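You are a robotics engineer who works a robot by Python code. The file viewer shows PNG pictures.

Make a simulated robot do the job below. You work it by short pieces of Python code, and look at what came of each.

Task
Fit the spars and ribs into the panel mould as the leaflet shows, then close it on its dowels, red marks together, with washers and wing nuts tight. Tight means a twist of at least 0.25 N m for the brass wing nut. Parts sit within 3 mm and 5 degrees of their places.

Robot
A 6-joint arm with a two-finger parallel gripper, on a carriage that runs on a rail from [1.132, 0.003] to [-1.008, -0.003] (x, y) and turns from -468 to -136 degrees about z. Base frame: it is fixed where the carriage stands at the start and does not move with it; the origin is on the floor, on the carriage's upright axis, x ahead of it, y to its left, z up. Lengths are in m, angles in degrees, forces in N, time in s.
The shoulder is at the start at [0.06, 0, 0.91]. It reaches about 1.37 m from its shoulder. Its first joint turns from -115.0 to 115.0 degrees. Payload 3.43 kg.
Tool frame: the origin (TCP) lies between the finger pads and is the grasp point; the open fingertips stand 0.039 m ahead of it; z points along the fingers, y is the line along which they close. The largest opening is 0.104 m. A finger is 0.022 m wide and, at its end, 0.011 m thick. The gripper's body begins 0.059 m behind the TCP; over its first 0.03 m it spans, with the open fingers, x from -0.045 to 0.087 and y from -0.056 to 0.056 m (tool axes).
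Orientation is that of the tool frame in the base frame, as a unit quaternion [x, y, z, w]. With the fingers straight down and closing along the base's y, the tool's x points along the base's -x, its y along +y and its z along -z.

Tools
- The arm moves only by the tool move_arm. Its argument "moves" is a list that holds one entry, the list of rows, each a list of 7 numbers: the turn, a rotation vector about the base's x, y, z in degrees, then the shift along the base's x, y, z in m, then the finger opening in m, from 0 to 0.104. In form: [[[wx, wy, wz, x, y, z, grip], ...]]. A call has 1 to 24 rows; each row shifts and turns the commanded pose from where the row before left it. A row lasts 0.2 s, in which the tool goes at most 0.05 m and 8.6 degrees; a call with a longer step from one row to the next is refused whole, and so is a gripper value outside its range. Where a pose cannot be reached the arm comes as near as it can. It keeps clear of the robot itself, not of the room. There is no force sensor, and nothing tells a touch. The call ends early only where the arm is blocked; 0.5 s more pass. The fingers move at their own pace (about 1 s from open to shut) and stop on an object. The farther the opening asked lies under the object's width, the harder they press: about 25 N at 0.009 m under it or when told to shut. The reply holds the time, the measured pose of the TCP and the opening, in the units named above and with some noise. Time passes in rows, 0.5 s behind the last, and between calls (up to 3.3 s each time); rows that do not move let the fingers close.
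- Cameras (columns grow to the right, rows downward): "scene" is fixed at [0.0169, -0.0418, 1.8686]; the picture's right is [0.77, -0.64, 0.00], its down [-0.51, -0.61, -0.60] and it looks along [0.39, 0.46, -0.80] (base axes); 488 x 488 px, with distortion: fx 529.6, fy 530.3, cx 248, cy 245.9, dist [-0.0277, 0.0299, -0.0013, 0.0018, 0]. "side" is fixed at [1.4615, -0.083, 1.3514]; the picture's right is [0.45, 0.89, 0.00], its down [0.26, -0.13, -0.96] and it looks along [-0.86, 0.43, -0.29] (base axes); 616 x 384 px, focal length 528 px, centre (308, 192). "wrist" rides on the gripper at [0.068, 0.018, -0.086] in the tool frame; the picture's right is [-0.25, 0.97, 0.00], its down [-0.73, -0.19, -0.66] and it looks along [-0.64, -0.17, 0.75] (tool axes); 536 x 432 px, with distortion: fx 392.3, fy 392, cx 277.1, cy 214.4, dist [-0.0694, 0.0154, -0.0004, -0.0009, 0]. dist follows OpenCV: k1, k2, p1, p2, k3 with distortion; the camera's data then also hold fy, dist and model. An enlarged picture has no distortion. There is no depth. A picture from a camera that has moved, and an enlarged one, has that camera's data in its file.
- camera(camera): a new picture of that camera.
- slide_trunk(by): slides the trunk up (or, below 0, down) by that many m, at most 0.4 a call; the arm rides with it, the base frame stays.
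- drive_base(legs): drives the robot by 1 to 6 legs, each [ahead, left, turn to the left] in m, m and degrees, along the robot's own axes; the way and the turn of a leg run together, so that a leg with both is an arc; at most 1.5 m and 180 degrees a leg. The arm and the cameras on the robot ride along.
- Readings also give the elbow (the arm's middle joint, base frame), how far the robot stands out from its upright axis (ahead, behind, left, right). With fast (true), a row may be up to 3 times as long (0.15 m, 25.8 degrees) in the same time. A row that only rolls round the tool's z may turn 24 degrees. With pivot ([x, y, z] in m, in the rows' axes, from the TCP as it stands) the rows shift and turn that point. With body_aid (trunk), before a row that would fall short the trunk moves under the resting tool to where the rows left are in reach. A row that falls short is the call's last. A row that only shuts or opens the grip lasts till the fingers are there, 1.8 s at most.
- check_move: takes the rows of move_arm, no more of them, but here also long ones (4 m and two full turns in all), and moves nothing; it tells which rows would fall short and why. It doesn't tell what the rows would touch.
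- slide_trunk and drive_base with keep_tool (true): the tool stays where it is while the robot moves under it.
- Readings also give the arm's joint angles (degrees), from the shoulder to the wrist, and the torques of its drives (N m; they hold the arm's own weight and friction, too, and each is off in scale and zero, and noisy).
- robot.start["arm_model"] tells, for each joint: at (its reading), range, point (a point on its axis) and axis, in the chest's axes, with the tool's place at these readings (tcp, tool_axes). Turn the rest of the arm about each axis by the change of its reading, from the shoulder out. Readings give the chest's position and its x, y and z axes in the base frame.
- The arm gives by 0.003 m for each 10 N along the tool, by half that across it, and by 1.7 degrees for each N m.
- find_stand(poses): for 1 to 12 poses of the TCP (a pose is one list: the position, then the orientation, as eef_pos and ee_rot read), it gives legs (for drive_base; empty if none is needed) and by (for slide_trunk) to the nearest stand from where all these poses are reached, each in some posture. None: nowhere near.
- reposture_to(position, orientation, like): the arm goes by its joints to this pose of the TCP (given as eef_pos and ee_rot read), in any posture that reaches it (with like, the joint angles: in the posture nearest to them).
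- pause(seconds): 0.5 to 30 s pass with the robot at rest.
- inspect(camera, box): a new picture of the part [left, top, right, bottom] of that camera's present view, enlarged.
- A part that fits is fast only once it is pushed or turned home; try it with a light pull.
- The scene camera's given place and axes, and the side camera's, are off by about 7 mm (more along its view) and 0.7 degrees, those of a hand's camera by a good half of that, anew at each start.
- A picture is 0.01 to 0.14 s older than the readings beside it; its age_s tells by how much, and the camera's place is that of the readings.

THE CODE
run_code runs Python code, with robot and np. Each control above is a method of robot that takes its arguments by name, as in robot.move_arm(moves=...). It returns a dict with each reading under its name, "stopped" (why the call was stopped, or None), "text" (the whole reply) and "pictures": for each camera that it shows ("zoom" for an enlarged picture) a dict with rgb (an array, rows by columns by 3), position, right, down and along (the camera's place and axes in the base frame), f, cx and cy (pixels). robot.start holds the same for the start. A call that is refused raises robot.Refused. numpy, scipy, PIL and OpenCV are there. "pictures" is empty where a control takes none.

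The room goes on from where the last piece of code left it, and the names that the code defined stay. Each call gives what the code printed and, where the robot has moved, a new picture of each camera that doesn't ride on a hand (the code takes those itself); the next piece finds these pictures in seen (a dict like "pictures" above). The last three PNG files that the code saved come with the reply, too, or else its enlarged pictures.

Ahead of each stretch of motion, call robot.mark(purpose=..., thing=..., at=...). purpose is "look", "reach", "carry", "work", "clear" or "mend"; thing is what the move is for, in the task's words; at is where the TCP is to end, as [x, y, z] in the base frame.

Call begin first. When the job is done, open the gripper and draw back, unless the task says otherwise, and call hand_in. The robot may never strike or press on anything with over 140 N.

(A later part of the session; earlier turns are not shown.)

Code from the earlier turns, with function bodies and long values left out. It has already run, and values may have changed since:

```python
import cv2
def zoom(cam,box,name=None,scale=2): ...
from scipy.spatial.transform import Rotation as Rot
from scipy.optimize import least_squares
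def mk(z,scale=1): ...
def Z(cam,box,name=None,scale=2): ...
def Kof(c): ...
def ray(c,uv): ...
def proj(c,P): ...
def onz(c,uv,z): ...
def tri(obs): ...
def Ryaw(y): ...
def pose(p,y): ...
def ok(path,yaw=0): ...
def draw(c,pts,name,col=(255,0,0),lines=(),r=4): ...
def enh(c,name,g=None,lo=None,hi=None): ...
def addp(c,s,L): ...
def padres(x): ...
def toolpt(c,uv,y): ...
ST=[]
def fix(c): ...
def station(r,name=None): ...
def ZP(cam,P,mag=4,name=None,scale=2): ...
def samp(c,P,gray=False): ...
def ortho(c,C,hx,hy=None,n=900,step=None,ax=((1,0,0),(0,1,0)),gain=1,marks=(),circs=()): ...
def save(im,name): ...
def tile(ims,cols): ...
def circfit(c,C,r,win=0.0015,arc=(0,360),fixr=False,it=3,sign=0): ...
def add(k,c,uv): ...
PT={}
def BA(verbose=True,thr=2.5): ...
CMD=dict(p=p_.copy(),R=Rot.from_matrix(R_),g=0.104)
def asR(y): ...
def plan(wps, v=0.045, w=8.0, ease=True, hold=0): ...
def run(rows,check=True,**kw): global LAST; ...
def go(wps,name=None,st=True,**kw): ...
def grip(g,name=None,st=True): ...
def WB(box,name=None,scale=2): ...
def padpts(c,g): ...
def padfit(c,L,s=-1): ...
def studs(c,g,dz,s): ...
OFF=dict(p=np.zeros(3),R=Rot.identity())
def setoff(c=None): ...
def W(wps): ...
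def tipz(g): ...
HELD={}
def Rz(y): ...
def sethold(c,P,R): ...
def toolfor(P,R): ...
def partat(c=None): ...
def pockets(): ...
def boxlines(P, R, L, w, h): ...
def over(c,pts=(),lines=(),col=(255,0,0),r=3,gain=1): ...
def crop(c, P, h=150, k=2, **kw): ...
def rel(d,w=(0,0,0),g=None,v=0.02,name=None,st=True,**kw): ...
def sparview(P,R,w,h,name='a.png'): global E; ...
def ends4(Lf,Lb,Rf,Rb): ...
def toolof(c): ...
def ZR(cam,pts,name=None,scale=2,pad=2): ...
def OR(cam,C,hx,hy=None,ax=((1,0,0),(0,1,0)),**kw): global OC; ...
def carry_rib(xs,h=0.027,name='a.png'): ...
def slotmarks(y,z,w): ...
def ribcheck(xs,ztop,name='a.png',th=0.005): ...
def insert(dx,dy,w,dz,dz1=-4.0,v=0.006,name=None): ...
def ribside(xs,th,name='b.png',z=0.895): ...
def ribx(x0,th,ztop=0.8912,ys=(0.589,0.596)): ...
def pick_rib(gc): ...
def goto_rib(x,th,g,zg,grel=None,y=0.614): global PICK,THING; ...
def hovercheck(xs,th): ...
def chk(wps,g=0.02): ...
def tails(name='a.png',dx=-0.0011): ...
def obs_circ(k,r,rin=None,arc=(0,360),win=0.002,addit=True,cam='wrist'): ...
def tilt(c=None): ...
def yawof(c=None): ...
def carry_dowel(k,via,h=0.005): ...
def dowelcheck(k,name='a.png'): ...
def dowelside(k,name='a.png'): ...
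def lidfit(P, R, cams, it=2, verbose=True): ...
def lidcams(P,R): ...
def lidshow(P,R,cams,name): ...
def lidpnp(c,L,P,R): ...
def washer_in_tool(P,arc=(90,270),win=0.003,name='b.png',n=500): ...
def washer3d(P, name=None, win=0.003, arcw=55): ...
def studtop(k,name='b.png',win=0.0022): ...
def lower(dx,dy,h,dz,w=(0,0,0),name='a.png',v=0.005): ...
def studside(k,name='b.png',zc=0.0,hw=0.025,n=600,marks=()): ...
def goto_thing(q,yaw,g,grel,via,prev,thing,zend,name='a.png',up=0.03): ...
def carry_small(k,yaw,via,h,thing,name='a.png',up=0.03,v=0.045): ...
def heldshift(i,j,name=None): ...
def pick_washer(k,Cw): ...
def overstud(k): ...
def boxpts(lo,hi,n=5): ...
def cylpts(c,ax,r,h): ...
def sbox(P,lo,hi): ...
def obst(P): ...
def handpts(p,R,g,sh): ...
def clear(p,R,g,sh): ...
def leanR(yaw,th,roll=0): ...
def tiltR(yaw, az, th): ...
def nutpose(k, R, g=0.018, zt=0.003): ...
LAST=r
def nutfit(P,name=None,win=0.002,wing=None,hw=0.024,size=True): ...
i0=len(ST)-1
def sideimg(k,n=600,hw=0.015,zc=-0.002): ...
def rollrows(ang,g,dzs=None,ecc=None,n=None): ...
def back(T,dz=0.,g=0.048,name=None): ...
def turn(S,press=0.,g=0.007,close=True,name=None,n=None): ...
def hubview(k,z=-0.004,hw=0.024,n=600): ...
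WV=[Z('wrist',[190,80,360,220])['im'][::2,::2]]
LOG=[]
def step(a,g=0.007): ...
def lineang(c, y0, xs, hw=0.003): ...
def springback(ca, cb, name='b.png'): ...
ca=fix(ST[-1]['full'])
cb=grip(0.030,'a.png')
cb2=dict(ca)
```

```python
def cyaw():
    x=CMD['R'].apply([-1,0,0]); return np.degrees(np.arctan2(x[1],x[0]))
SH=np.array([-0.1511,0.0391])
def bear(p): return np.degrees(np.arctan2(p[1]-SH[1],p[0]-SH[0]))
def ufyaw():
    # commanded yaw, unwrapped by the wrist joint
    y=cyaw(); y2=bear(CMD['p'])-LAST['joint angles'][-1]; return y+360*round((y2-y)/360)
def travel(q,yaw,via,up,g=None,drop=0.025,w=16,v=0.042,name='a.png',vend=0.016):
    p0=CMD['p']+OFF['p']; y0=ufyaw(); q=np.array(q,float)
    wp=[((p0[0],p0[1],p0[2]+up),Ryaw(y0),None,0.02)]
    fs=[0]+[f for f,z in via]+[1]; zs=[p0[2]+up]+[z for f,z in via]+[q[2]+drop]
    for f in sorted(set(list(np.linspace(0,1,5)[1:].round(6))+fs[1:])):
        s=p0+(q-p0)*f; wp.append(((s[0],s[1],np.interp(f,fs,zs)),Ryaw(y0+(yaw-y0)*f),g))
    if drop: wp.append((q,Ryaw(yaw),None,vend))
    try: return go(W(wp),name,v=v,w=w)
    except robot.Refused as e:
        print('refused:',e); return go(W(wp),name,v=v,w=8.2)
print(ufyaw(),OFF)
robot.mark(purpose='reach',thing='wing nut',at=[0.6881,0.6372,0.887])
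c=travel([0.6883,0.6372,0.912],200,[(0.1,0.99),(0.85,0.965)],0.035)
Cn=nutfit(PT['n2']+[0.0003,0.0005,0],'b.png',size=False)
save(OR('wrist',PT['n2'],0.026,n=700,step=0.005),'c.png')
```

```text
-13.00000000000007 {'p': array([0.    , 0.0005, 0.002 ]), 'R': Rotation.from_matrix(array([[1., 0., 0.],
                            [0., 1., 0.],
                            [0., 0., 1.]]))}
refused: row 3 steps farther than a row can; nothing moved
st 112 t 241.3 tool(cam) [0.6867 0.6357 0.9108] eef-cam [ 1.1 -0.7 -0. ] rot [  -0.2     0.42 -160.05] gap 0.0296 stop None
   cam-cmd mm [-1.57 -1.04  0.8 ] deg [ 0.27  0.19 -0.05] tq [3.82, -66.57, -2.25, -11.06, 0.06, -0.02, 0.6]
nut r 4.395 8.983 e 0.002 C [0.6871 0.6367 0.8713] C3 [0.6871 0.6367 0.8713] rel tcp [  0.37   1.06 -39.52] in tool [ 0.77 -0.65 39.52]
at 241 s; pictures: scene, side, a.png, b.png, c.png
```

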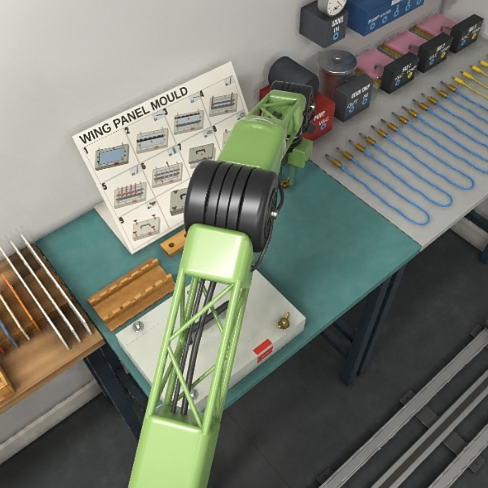

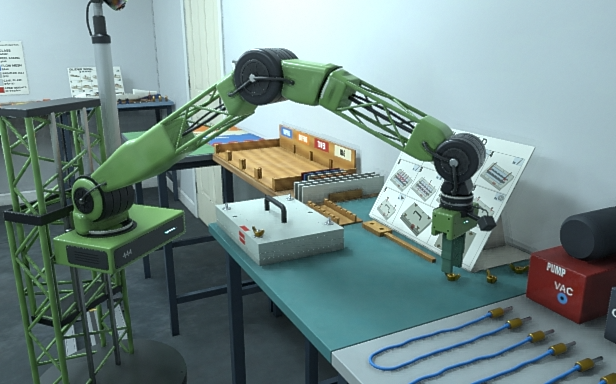

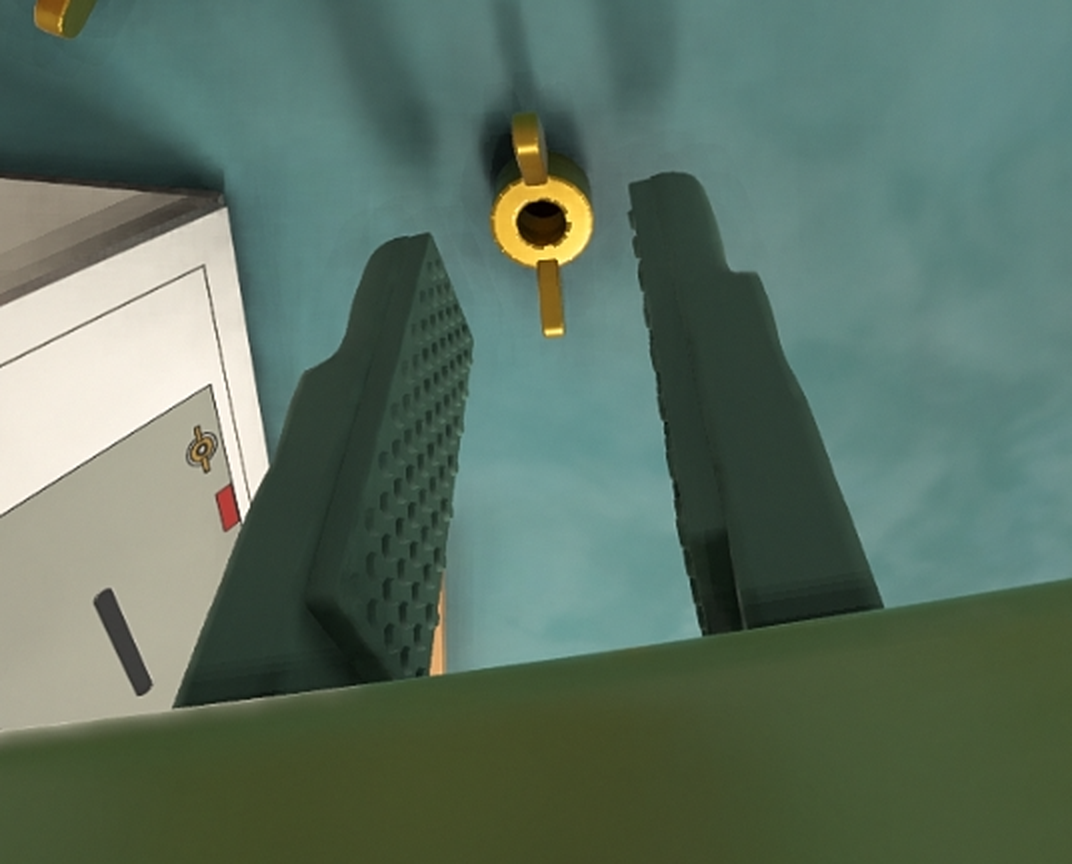

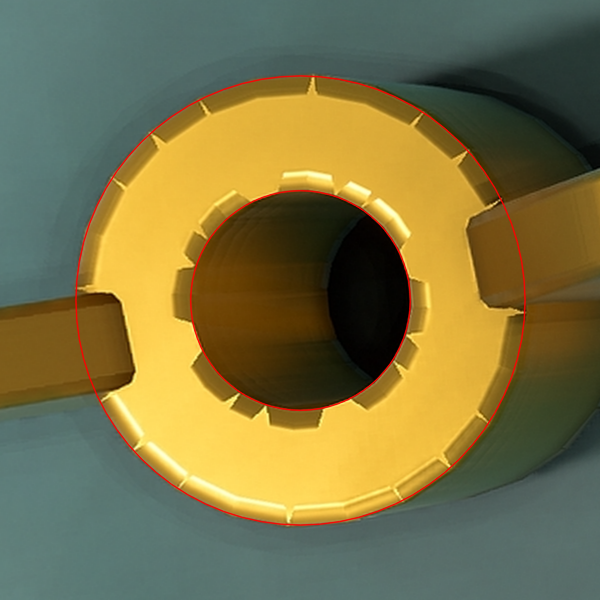

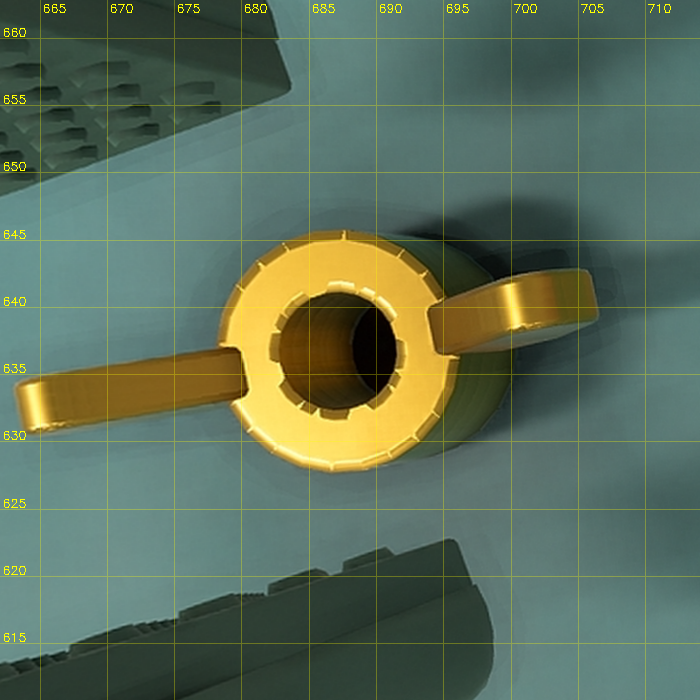

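```python
def pick_nut(k,Cn,w=0.):
    global i0
    c=fix(ST[-1]['full']); d=(Cn-c['tp'])*1000
    c=fix(rel((d[0],d[1],d[2]+16.2),w=(0,0,w),v=0.010))
    Cn=nutfit(Cn*[1,1,0]+[0,0,0.8713]); t=c['tR'].T@(Cn-c['tp'])*1000; assert abs(t[0])<1.8 and abs(t[1])<2 and 14<t[2]<18.5
    c=fix(grip(0.007)); assert 0.016<LAST['finger_gap']<0.0195
    Cn=nutfit(c['tp']+c['tR']@np.array([t[0],0,t[2]])/1000,'c.png'); t2=c['tR'].T@(Cn-c['tp'])*1000; assert abs(t2[2]-t[2])<1.8 and abs(t2[1])<0.6
    sethold(c,Cn-[0,0,0.011],Rz(0)); i0=len(ST)-1; return c
Cn=nutfit(PT['n2']+[-0.001,0,0])
c=pick_nut('n2',Cn)
k='sFL'; yaw=bear(PT[k])+169; p=PT[k]+[0,0,0.036]-Ryaw(yaw).apply(HELD['p']); print(yaw,p)
robot.mark(purpose='carry',thing='wing nut',at=[float(p[0]),float(p[1]),0.948])
c=travel(p,yaw,[(0.07,0.96),(0.4,1.005),(0.95,1.008)],0.035,drop=0,w=8.2,v=0.042)
d=overstud(k); print(LAST['text'])
```

```text
nut r 4.392 8.977 e 0.001 C [0.6871 0.6367 0.8713] C3 [0.6875 0.6367 0.8721] rel tcp [  0.8    1.08 -38.66] in tool [ 1.18 -0.53 38.66]
st 113 t 242.5 tool(cam) [0.6884 0.638  0.8868] eef-cam [-0.1  0.4  0.6] rot [  -0.1     0.31 -160.21] gap 0.0296 stop None
   cam-cmd mm [-0.72  0.23 -0.74] deg [ 0.2   0.11 -0.21] tq [3.6, -67.85, -1.53, -12.13, 0.05, 0.07, 0.57]
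nut r 4.375 8.904 e 0.014 C [0.6889 0.6387 0.8713] C3 [0.6891 0.6387 0.8716] rel tcp [  0.69   0.71 -15.21] in tool [ 0.9  -0.37 15.21]
st 114 t 243.3 tool(cam) [0.6883 0.6387 0.8876] eef-cam [ 0.5  0.1 -0. ] rot [  -0.1     0.4  -159.62] gap 0.0177 stop None
   cam-cmd mm [-0.85  0.92  0.06] deg [0.27 0.12 0.38] tq [1.91, -68.38, -2.21, -13.62, -0.23, 0.21, 0.5]
nut r 4.379 8.876 e 0.019 C [0.6878 0.6387 0.8724] C3 [0.6881 0.6387 0.8728] rel tcp [ -0.17   0.02 -14.81] in tool [-0.15 -0.01 14.81]
held at [-0.14  0.05 25.81] [  0.1   -0.4  159.62]
210.5704078138284 [0.1643 0.3188 0.9927]
st 115 t 247.4 tool(cam) [0.1658 0.32   0.9884] eef-cam [ 0.1  0.6 -0.2] rot [  -0.17   -0.25 -149.4 ] gap 0.0177 stop None
   cam-cmd mm [ 1.55  1.71 -2.31] deg [-0.21  0.07  0.03] tq [3.23, -21.36, -1.56, -6.56, 0.04, -0.23, 0.31]
stud sFL [ 1.25 -1.33  0.  ] 2.96 0.016
held minus stud [ 0.27  2.45 31.69]
t: 247.4
eef_pos: [0.1659, 0.3206, 0.9882]
ee_rot: [0.964, 0.264, -0.001, 0.002]
finger_gap: 0.0177
joint angles: [0.2, 9.5, 0.0, 141.5, -0.3, 29.2, -168.6]
joint torques: [3.23, -21.36, -1.56, -6.56, 0.04, -0.23, 0.31]
elbow: [-0.0305, 0.1445, 1.5841]
joints allow a turn about the tool's z of: [340.0, 0.0]
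trunk travel left (down, up): [-0.525, 0.465]
robot x, y, heading: [-0.1962, 0.0012, 41.9]
stands out: [1.252, 0.867, 0.795, 1.138]
chest position: [-0.1956, -0.0009, 0.9097]
chest axes: [[0.744, 0.6682, -0.0002], [-0.6682, 0.744, 0.0], [0.0001, 0.0001, 1.0]]
at 247 s; pictures: scene, side, c.png, a.png, b.png
```

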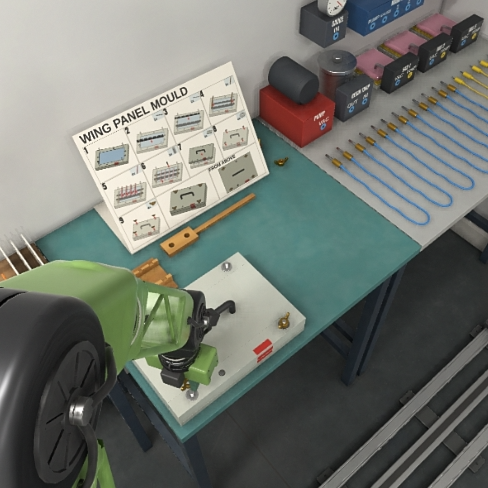

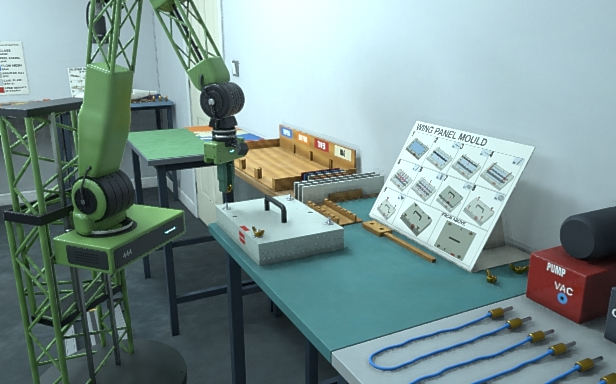

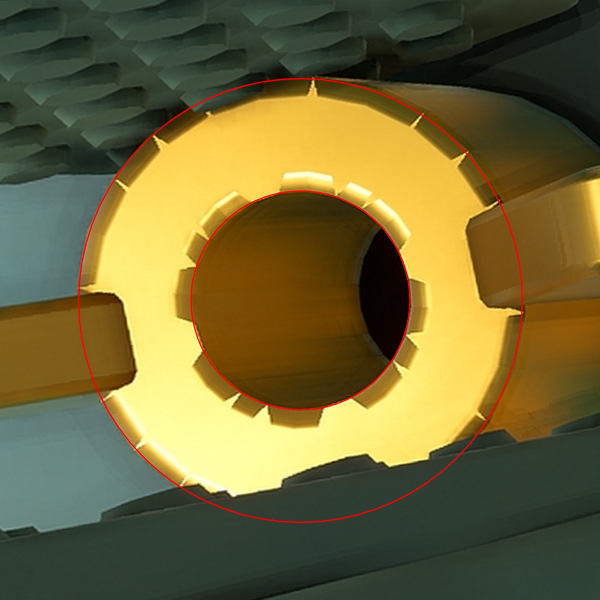

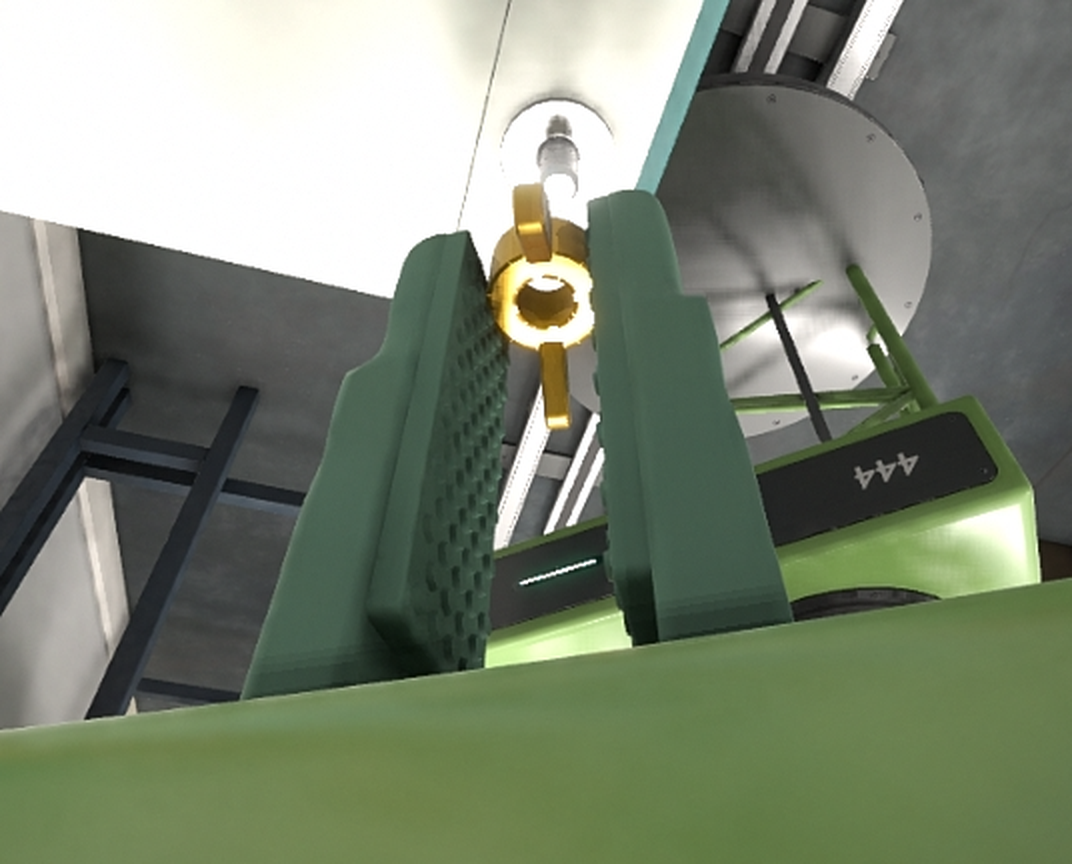

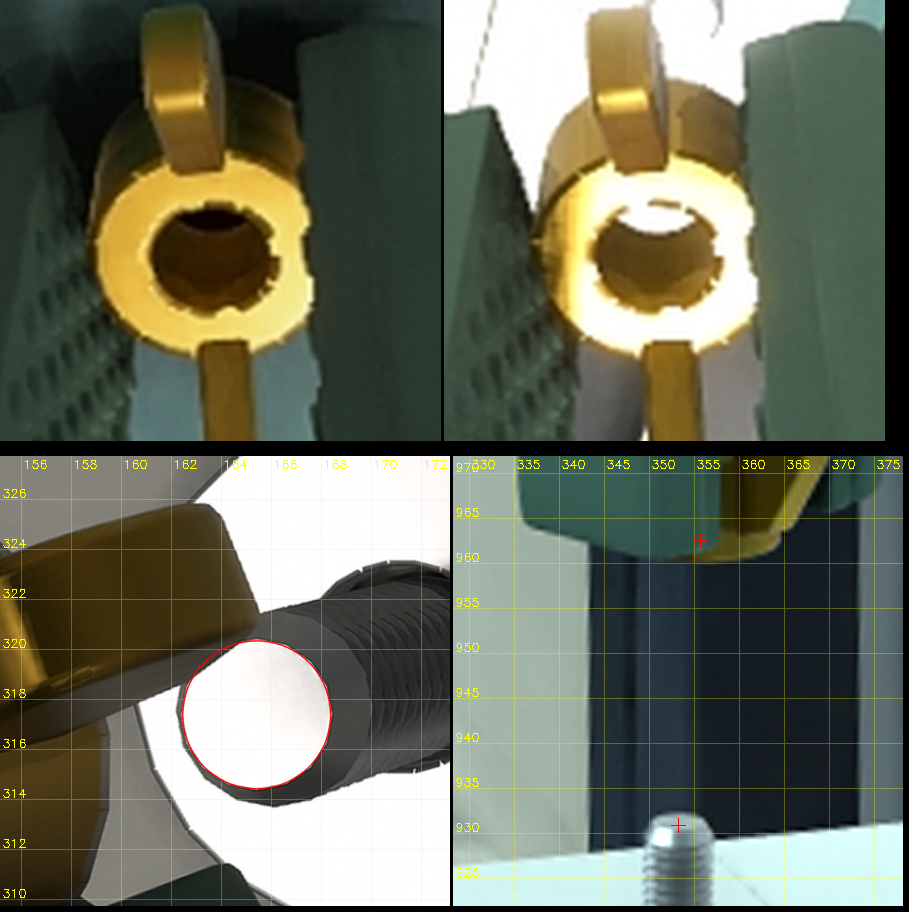

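```python
def seat_nut(k,d,ex=(0,0),press=1.3):
    R=CMD['R']; p=CMD['p']; dx,dy=-d[0]+ex[0],-d[1]+ex[1]
    z0=fix(ST[-1]['full'])['tp'][2]-p[2]
    c=go([(p+np.array([dx,dy,-(d[2]-6)])/1000,R,None,0.012),(p+np.array([dx,dy,-(d[2]+10+press)])/1000,R,None,0.004)],'a.png')
    P,_=partat(); print('nut bottom rel stud',((P-PT[k])*1000).round(2),'z offset before',round(z0*1000,2)); return c
c=seat_nut('sFL',d,(-0.15,-0.1))
A=sideimg('sFL',zc=-0.004); save(tile([A,hubview('sFL',0.001)],2),'b.png')
```

```text
st 116 t 249.2 tool(cam) [0.1629 0.3172 0.9471] eef-cam [ 0.4 -1.1  0.8] rot [   0.     -0.08 -149.51] gap 0.0169 stop None
   cam-cmd mm [-0.93  1.39 -0.54] deg [-0.06 -0.02 -0.08] tq [3.29, -20.17, 0.57, 0.38, -0.19, 1.48, 0.43]
nut bottom rel stud [-1.35 -1.68 -9.54] z offset before -2.31
at 249 s; pictures: scene, side, a.png, b.png
```

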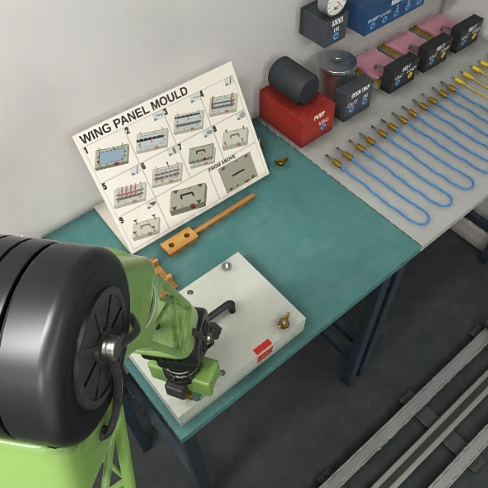

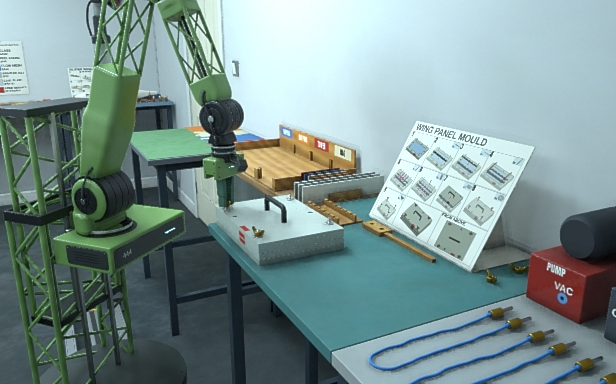

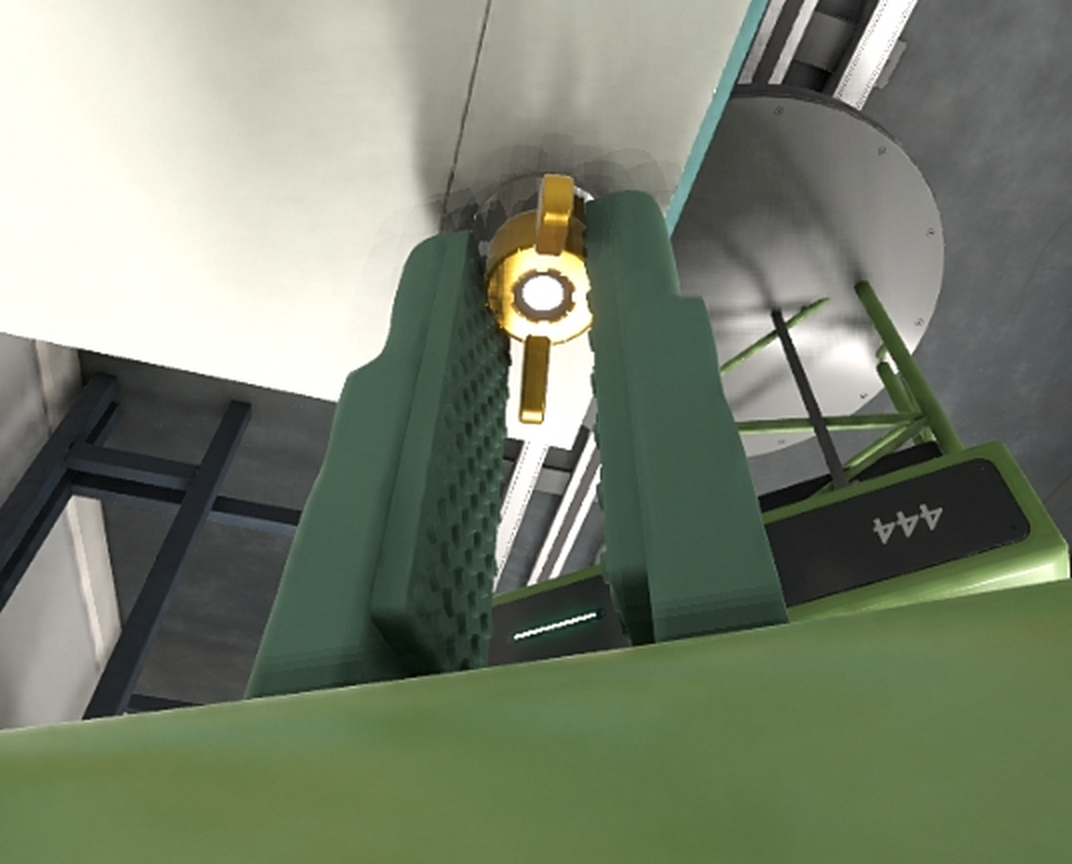

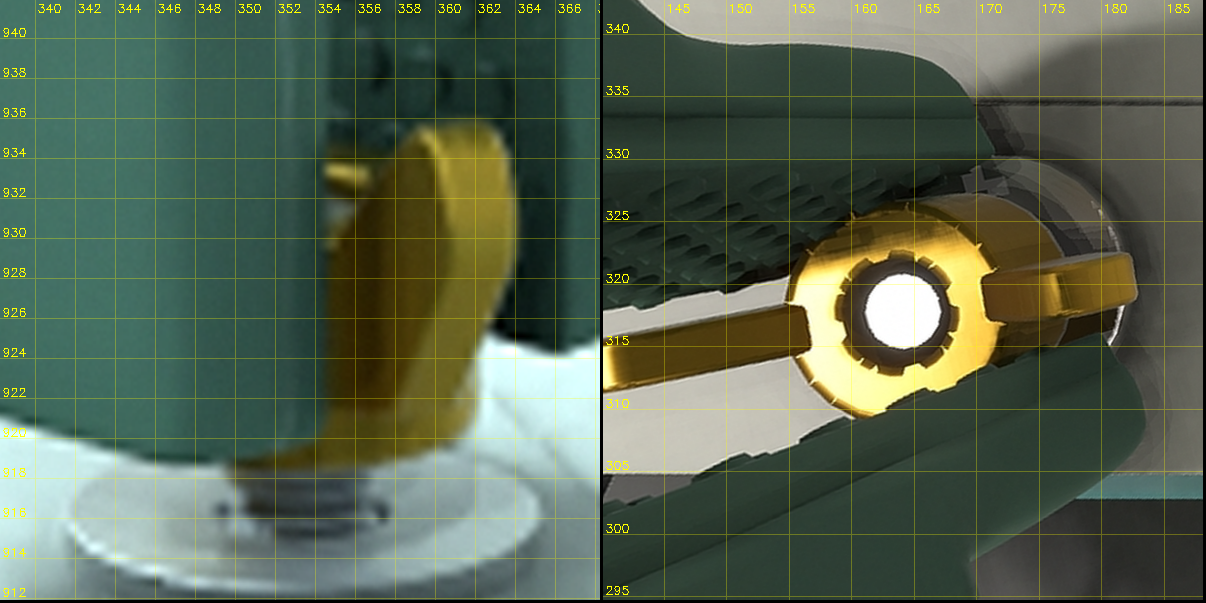

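```python
def studintool(k,name=None):
    Cs,o=studtop(k,name); c=fix(ST[-1]['full']); cz=ZR('wrist',[Cs+np.array([a,b,0])*0.006 for a in(-1,1) for b in(-1,1)],pad=4)
    C,r_,e=circfit(cz,Cs,0.00298,win=0.0003,it=2); C3=cz['p']+(C-cz['p'])*0.002975/r_
    t1=c['tR'].T@(C-c['tp'])*1000; t2=c['tR'].T@(C3-c['tp'])*1000; print('stud in tool by z',t1.round(2),'by size',t2.round(2),'r',round(r_*1000,3)); return (t1+t2)/2
t=studintool('sFL','b.png')
```

```text
stud sFL [-0.63 -1.05  0.  ] 2.99 0.013
stud in tool by z [ 0.77 -0.12 16.27] by size [ 0.79 -0.12 16.25] r 2.976
at 249 s; pictures: b.png
```

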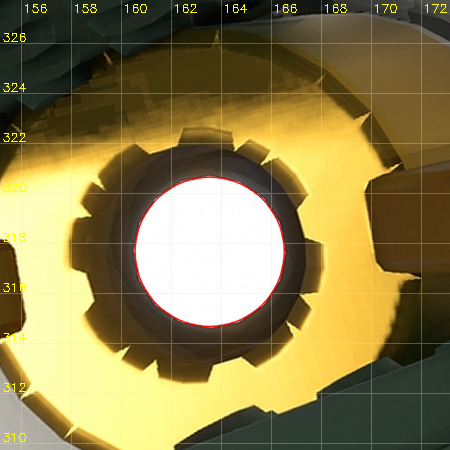

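```python
WPROF=np.array([(7,3),(12,3),(20.5,14),(20.3,17.5),(17.5,18.5),(7,11)])/1000
def wingang(k,ztop,name=None):
    c=fix(ST[-1]['full']); Cs,_=studtop(k,None); im=c['im'].astype(np.float32); b=(im[...,0]-im[...,2])/(im.sum(2)+30); m=(b>0.16)&(im[...,0]>im[...,1]*0.98)
    B=np.array([Cs[0],Cs[1],ztop-0.011]); a=np.radians(np.arange(0,360,15))
    hub=np.vstack([B+np.c_[0.0092*np.cos(a),0.0092*np.sin(a),0*a+z] for z in(0,0.011)]); best=[]
    H=np.zeros(m.shape,np.uint8); cv2.fillConvexPoly(H,cv2.convexHull(proj(c,hub).round().astype(np.int32)),1)
    def model(th):
        M=np.zeros(m.shape,np.uint8); u=np.array([np.cos(np.radians(th)),np.sin(np.radians(th)),0]); n=np.array([-u[1],u[0],0])
        for s in(-1,1):
            P=np.array([B+s*u*r+[0,0,z]+n*t for r,z in WPROF for t in(-.0018,.0018)]); cv2.fillConvexPoly(M,cv2.convexHull(proj(c,P).round().astype(np.int32)),1)
        return (M>0)&(H==0)
    sc=lambda th:(lambda M:(M&m).sum()*2-M.sum())(model(th))
    th=max(np.arange(0,180,4.),key=sc); th=max(th+np.arange(-4,4.1,0.5),key=sc); M=model(th)
    off=(th-yawof(c)+90)%180-90; print('   wing dir %.1f offset %.1f fill %.2f'%(th%180,off,(M&m).sum()/M.sum()))
    o=c['im'].copy(); cv2.drawContours(o,cv2.findContours(M.astype(np.uint8),cv2.RETR_EXTERNAL,cv2.CHAIN_APPROX_NONE)[0],-1,(255,0,0),1); o=o[130:470,370:720]
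    if name: save(o,name)
    return th%180,off,o
k='sFL'
robot.mark(purpose='work',thing='wing nut',at=[0.164,0.318,0.943])
rows=rollrows(-339,0.007,-1.2,np.array([0.00078,-0.0001])); rows[0][3]+=0.00075; rows[0][4]+=0.00066
r=run(rows); c=station(r,'c.png'); print(((c['tp']-CMD['p'])*1000).round(2),r['joint torques'],r['joint angles'],r['finger_gap'])
t=studintool(k); dd=c['tR']@np.array([t[0],t[1],0])/1000
rows=rollrows(340,0.048,1.6); rows[0][3]+=float(dd[0]); rows[0][4]+=float(dd[1])
r=run([[0.]*6+[0.048]]+rows); c=station(r,'a.png'); print(((c['tp']-CMD['p'])*1000).round(2),r['joint torques'],r['joint angles'])
t=studintool(k); th,off,o=wingang(k,0.9307); B=sideimg(k,zc=-0.004); save(tile([A,B,o],3),'b.png')
```

```text
st 117 t 253.6 tool(cam) [0.1631 0.3166 0.9452] eef-cam [ 0.2 -0.1 -0.3] rot [  -0.09   -0.   -128.46] gap 0.0169 stop None
[-1.74  0.35 -1.3 ] [4.23, -19.84, -1.46, -2.6, -0.29, 0.07, 0.33] [0.5, 13.5, 0.0, 144.7, -0.1, 21.9, 170.0] 0.0169
stud sFL [-0.36 -1.17  0.  ] 2.95 0.009
stud in tool by z [ 1.2   0.01 14.32] by size [ 0.71 -0.14 15.13] r 2.951
st 118 t 258.5 tool(cam) [0.1643 0.3173 0.9464] eef-cam [0.6 0.5 0. ] rot [  -0.02   -0.07 -148.05] gap 0.0481 stop None
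[-1.    0.22 -1.73] [4.42, -21.64, -0.13, -4.61, -0.24, 0.28, 0.4] [0.5, 13.5, 0.0, 144.5, -0.1, 22.0, -170.3]
stud sFL [-0.43 -1.89  0.  ] 2.98 0.012
stud in tool by z [-0.77  0.05 15.48] by size [-0.65  0.08 15.29] r 2.981
stud sFL [-0.43 -1.89  0.  ] 2.98 0.012
   wing dir 29.5 offset -2.4 fill 0.78
at 259 s; pictures: scene, side, c.png, a.png, b.png
```

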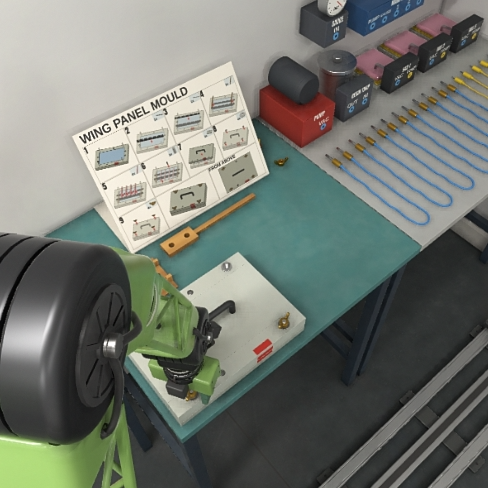

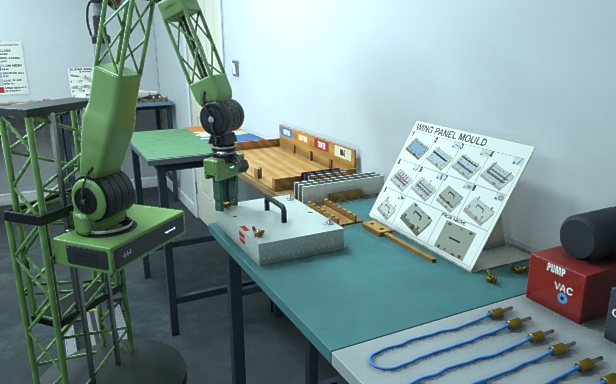

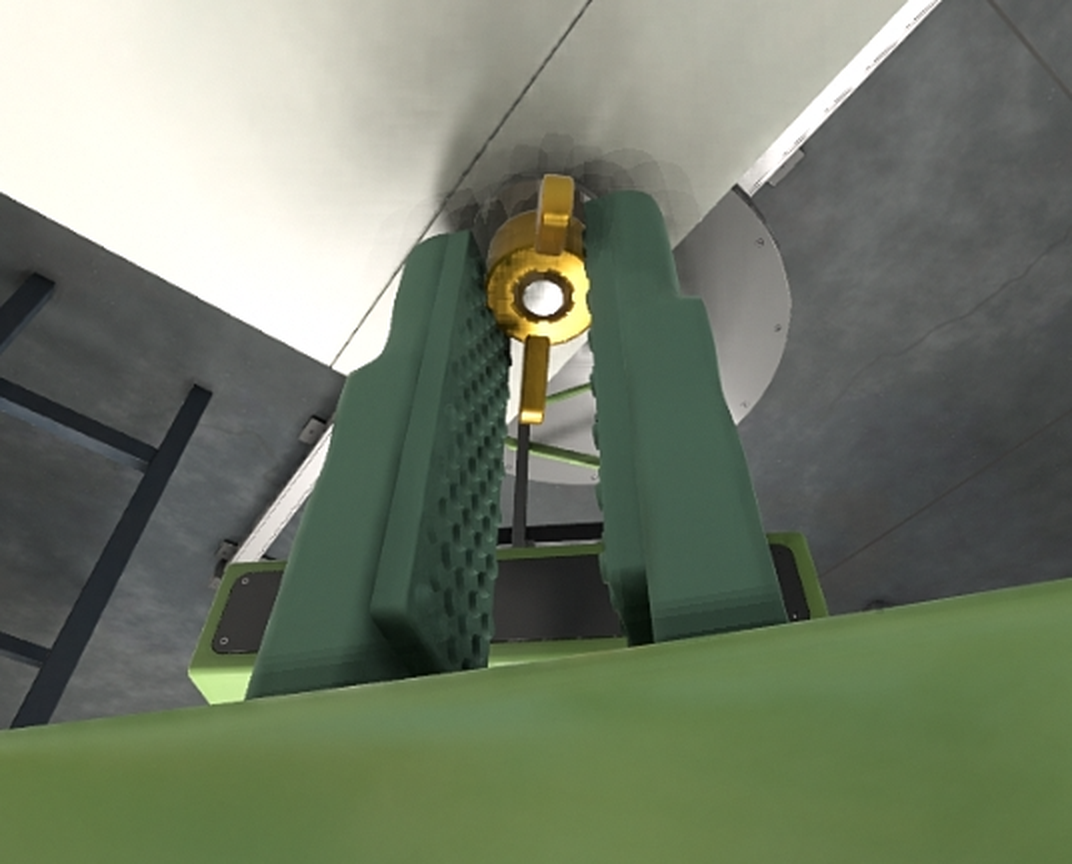

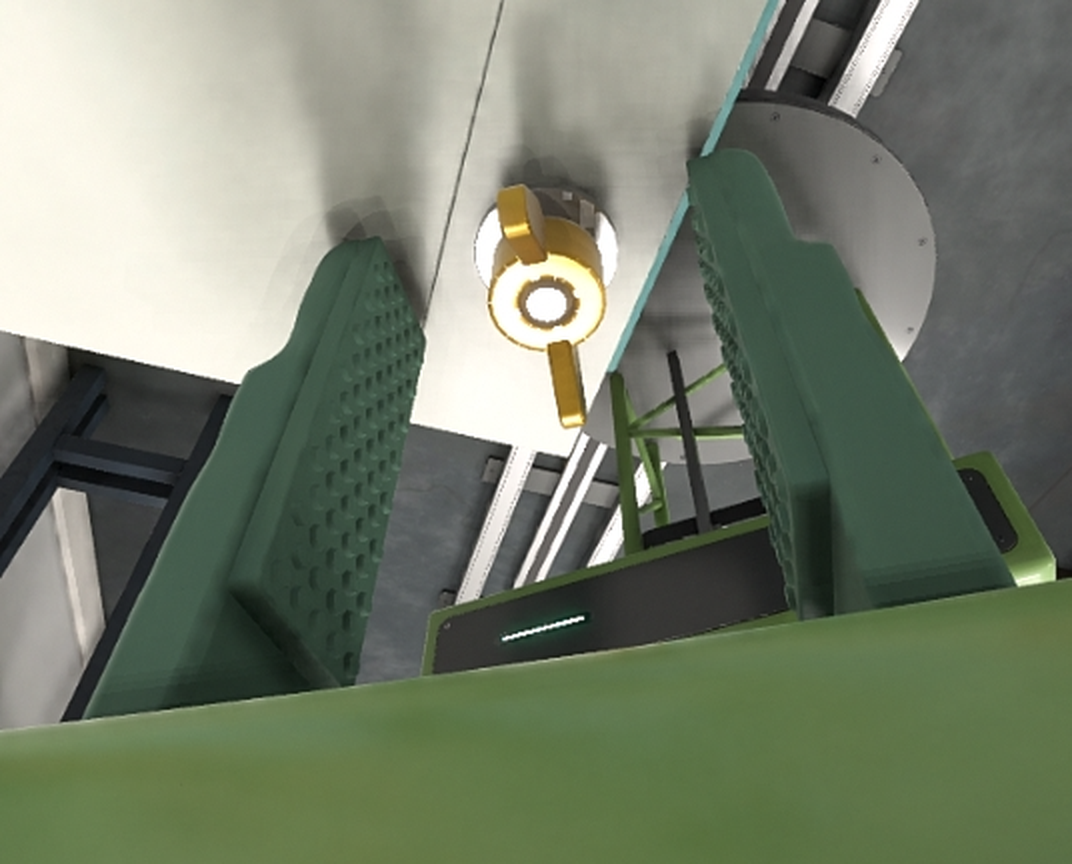

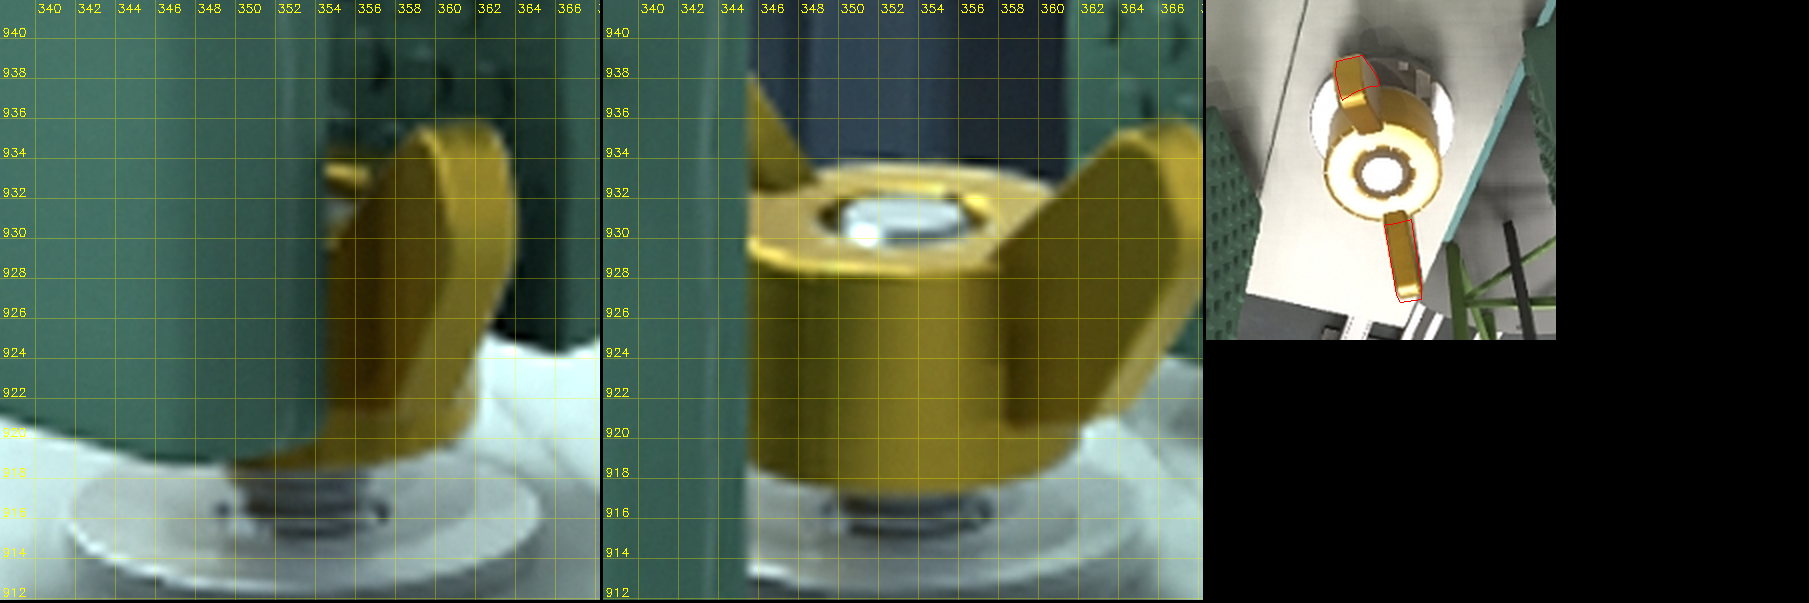

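```python
def rollrows(ang,g,dzs=None,ecc=None,n=None,shift=(0,0,0)):
    n=n or int(np.ceil(abs(ang)/23.8)); R=CMD['R']; e=np.zeros(3) if ecc is None else np.array([ecc[0],ecc[1],0])
    dzs=np.zeros(n) if dzs is None else (np.full(n,dzs/n) if np.isscalar(dzs) else np.array(dzs)); P=[np.zeros(3)]; A=[0.]
    for i in range(1,n+1):
        R2=Rot.from_rotvec([0,0,ang*i/n],degrees=True)*R
        P.append((R.apply(e)-R2.apply(e)+[0,0,dzs[:i].sum()/1000]+np.array(shift)*min(1,i/3)).round(4)); A.append(round(ang*i/n,1))
    return [[0.,0.,float(round(A[i+1]-A[i],1))]+[float(round(x,4)) for x in P[i+1]-P[i]]+[g] for i in range(n)]
N=dict(k='sFL',tot=338.5,th=29.5,off=-2.4,t=t,pics=[B])
def ztop(): return 0.9319-0.00125*N['tot']/360
def stroke(S,close=True):
    t=N['t']; ecc=np.array([t[0],0])/1000 if abs(t[0])>0.4 else None
    r=run(([[0.]*6+[0.007]] if close else [])+rollrows(-S,0.007,-1.25*S/360,ecc)); c=station(r)
    lag=(Rot.from_matrix(c['tR'])*CMD['R'].inv()).as_rotvec(degrees=True)[2]
    print('   turn cam-cmd',((c['tp']-CMD['p'])*1000).round(2),'lag %.2f'%lag,r['joint angles'][-1],r['joint torques'],'gap',r['finger_gap'])
    N['S']=S+max(0,N['off']-30); N['ecc']=ecc; return c
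def wind(T,name='a.png'):
    k=N['k']; c=fix(ST[-1]['full']); h=(c['tp'][2]-(0.9319-0.00125*(N['tot']+N['S'])/360))*1000
    sh=np.zeros(3) if N['ecc'] is None else CMD['R'].apply([N['ecc'][0],0,0])*0.7
    r=run([[0.]*6+[0.048]]+rollrows(T,0.048,float(np.clip(16.8-h,-1,1.5))*0.7,shift=sh)); c=station(r,name)
    N['t']=studintool(k); th,off,o=wingang(k,0.9319-0.00125*(N['tot']+N['S'])/360)
    d=(N['th']-th-N['S']+90)%180-90+N['S']; N.update(tot=N['tot']+d,th=th,off=off); N['pics'].append(sideimg(k,zc=-0.004))
    print('   turned %.1f total %.1f offset %.1f j6 %.1f'%(d,N['tot'],off,r['joint angles'][-1])); N['o']=o; return c
stroke(340); wind(340); assert -31<N['off']<47
stroke(340); wind(340)
save(tile(N['pics'][-3:],3),'b.png'); save(N['o'],'c.png')
```

```text
st 119 t 263.7 tool(cam) [0.1643 0.3179 0.9449] eef-cam [ 0.  -0.5 -0.3] rot [  -0.23    0.09 -128.11] gap 0.0181 stop None
   turn cam-cmd [-0.85  0.65 -1.99] lag 0.32 169.4 [2.75, -21.37, -1.39, -5.75, -0.01, 0.24, 0.24] gap 0.0181
st 120 t 268.6 tool(cam) [0.1637 0.3174 0.9453] eef-cam [-0.  -0.7  0.7] rot [   0.03   -0.16 -148.11] gap 0.0481 stop None
stud sFL [ 0.36 -1.37  0.  ] 2.96 0.011
stud in tool by z [ 0.66  0.41 14.41] by size [ 0.21  0.28 15.16] r 2.953
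stud sFL [ 0.36 -1.37  0.  ] 2.96 0.012
   wing dir 50.0 offset 18.1 fill 0.88
   turned 339.5 total 678.0 offset 18.1 j6 -170.4
st 121 t 274.1 tool(cam) [0.1651 0.3169 0.9446] eef-cam [-0.2 -0.6 -0.2] rot [   0.1     0.17 -128.24] gap 0.0168 stop None
   turn cam-cmd [ 0.21  0.16 -2.11] lag 0.19 169.3 [1.45, -26.25, -1.62, -8.35, -0.35, 0.43, 0.23] gap 0.0168
st 122 t 279.7 tool(cam) [0.1642 0.318  0.9448] eef-cam [-0.9 -1.  -0.6] rot [  -0.09   -0.06 -148.2 ] gap 0.048 stop None
stud sFL [ 0.21 -0.94  0.  ] 2.95 0.009
stud in tool by z [ 0.06  0.29 13.97] by size [-0.53  0.12 14.92] r 2.947
stud sFL [ 0.21 -0.94  0.  ] 2.95 0.01
   wing dir 73.0 offset 41.2 fill 0.88
   turned 337.0 total 1015.0 offset 41.2 j6 -170.2
at 280 s; pictures: scene, side, a.png, b.png, c.png
```

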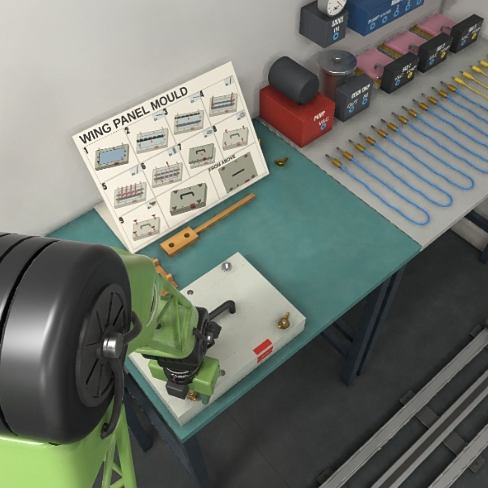

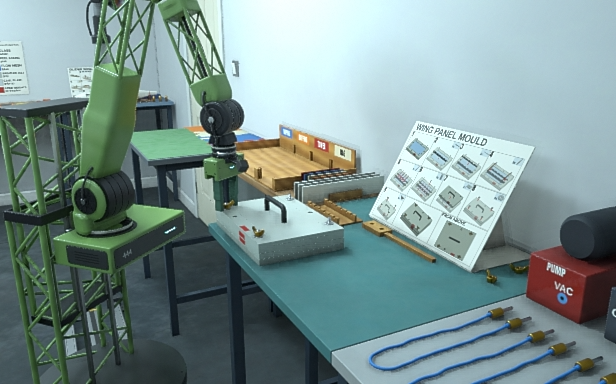

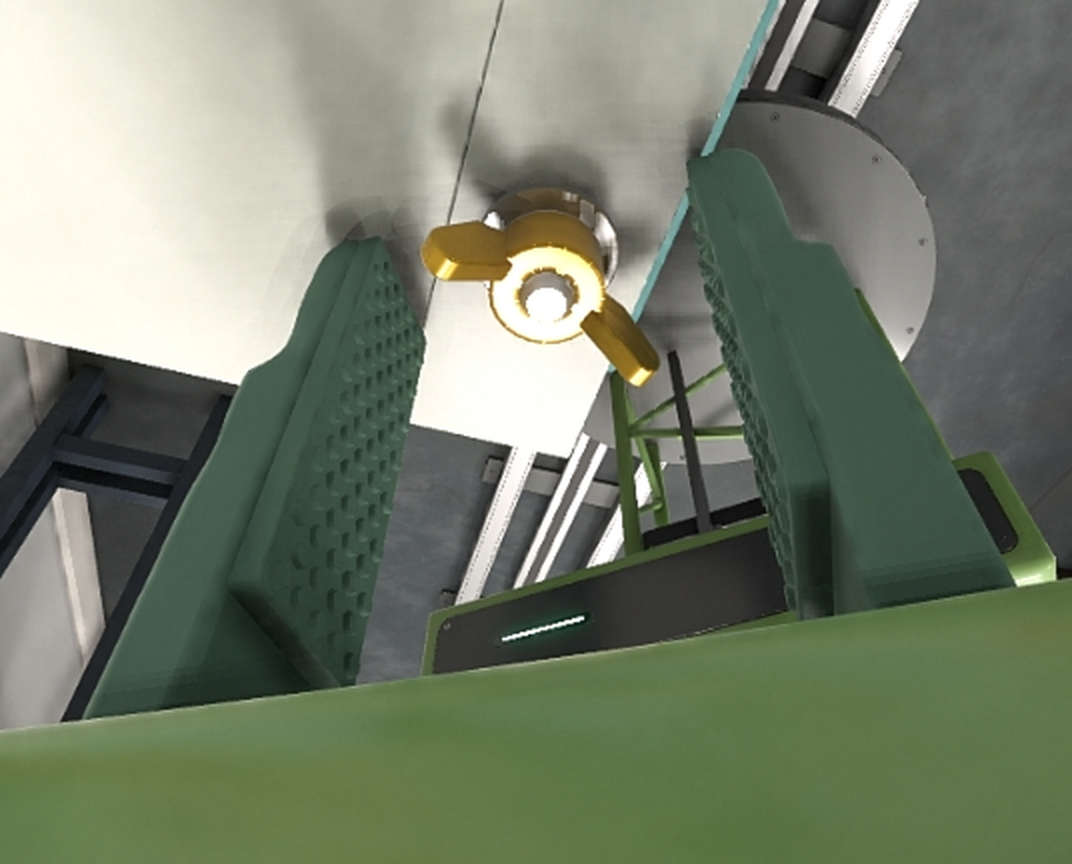

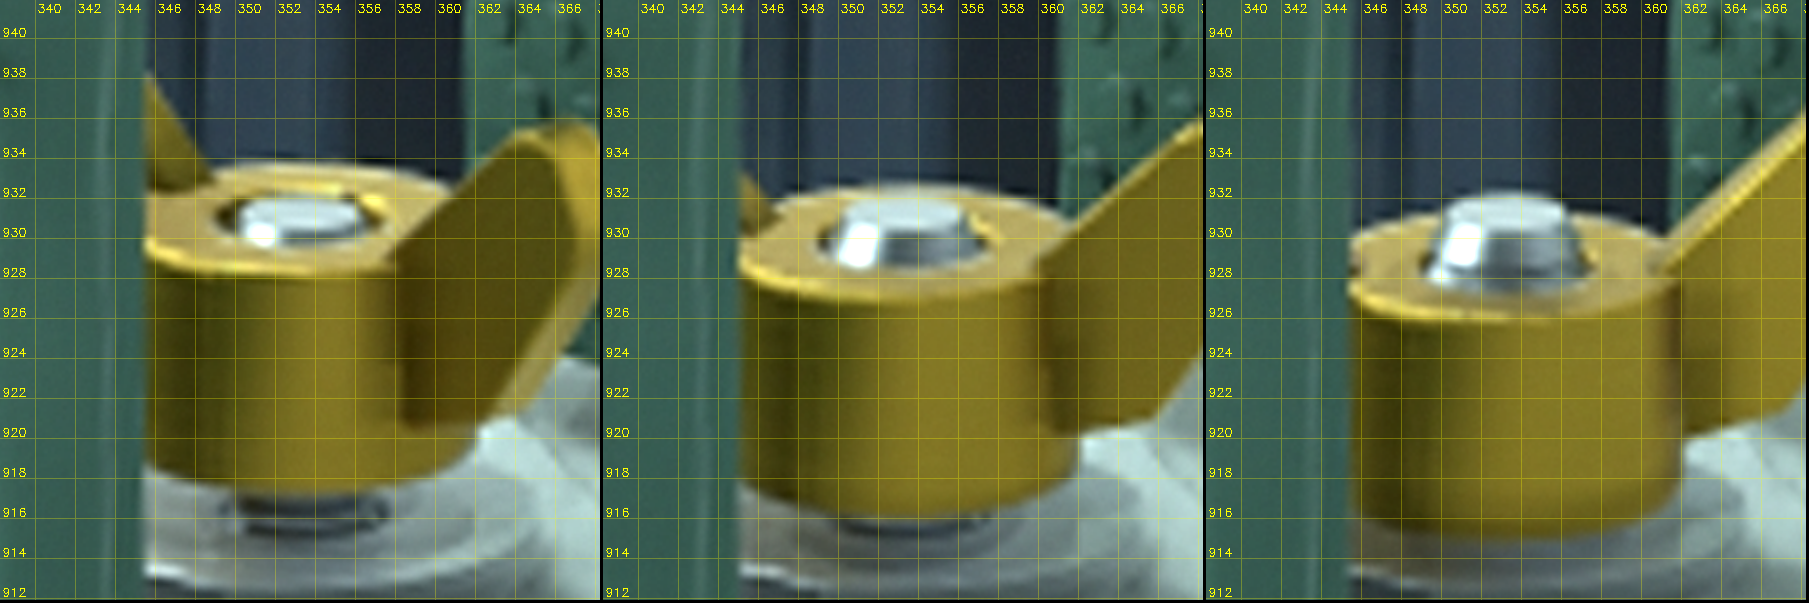

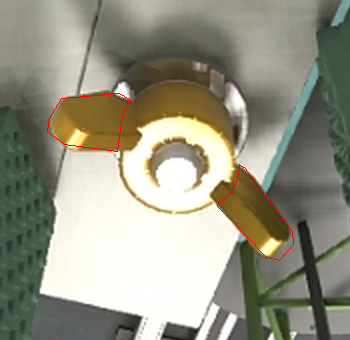

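```python
stroke(340); wind(180); assert 20<N['off']<47
save(tile(N['pics'][-2:]+[N['o']],3),'c.png')
S=1440-N['tot']-max(0,N['off']-30); print('S',S)
stroke(S); WV=[Z('wrist',[190,80,360,220])['im'][::2,::2]]
save(tile([WV[-1],sideimg(k,zc=-0.004)],2),'b.png')
```

```text
st 123 t 284.8 tool(cam) [0.1649 0.3177 0.9438] eef-cam [-0.5 -0.5  0.6] rot [  -0.01    0.07 -128.28] gap 0.0175 stop None
   turn cam-cmd [-0.24  0.78 -2.1 ] lag 0.15 169.5 [1.52, -22.63, -1.84, -4.65, -0.16, 0.31, 0.08] gap 0.0175
st 124 t 288.0 tool(cam) [0.1641 0.3157 0.9449] eef-cam [-0.5  0.6  0.5] rot [ 0.22 -0.07 51.95] gap 0.0481 stop None
stud sFL [ 1.07 -1.96  0.  ] 2.99 0.013
stud in tool by z [-1.47 -0.33 14.05] by size [-1.12 -0.23 13.49] r 2.992
stud sFL [ 1.07 -1.96  0.  ] 2.99 0.014
   wing dir 79.0 offset 27.1 fill 0.95
   turned 354.0 total 1369.0 offset 27.1 j6 -11.0
S 71.0
st 125 t 289.9 tool(cam) [0.1632 0.3178 0.9441] eef-cam [ 0.5  0.6 -0. ] rot [  0.09   0.13 -18.82] gap 0.0167 stop None
   turn cam-cmd [-1.54 -0.54 -1.69] lag 0.61 60.0 [1.48, -22.07, -1.42, -7.06, 0.04, -0.73, 0.31] gap 0.0167
at 290 s; pictures: scene, side, a.png, c.png, b.png
```

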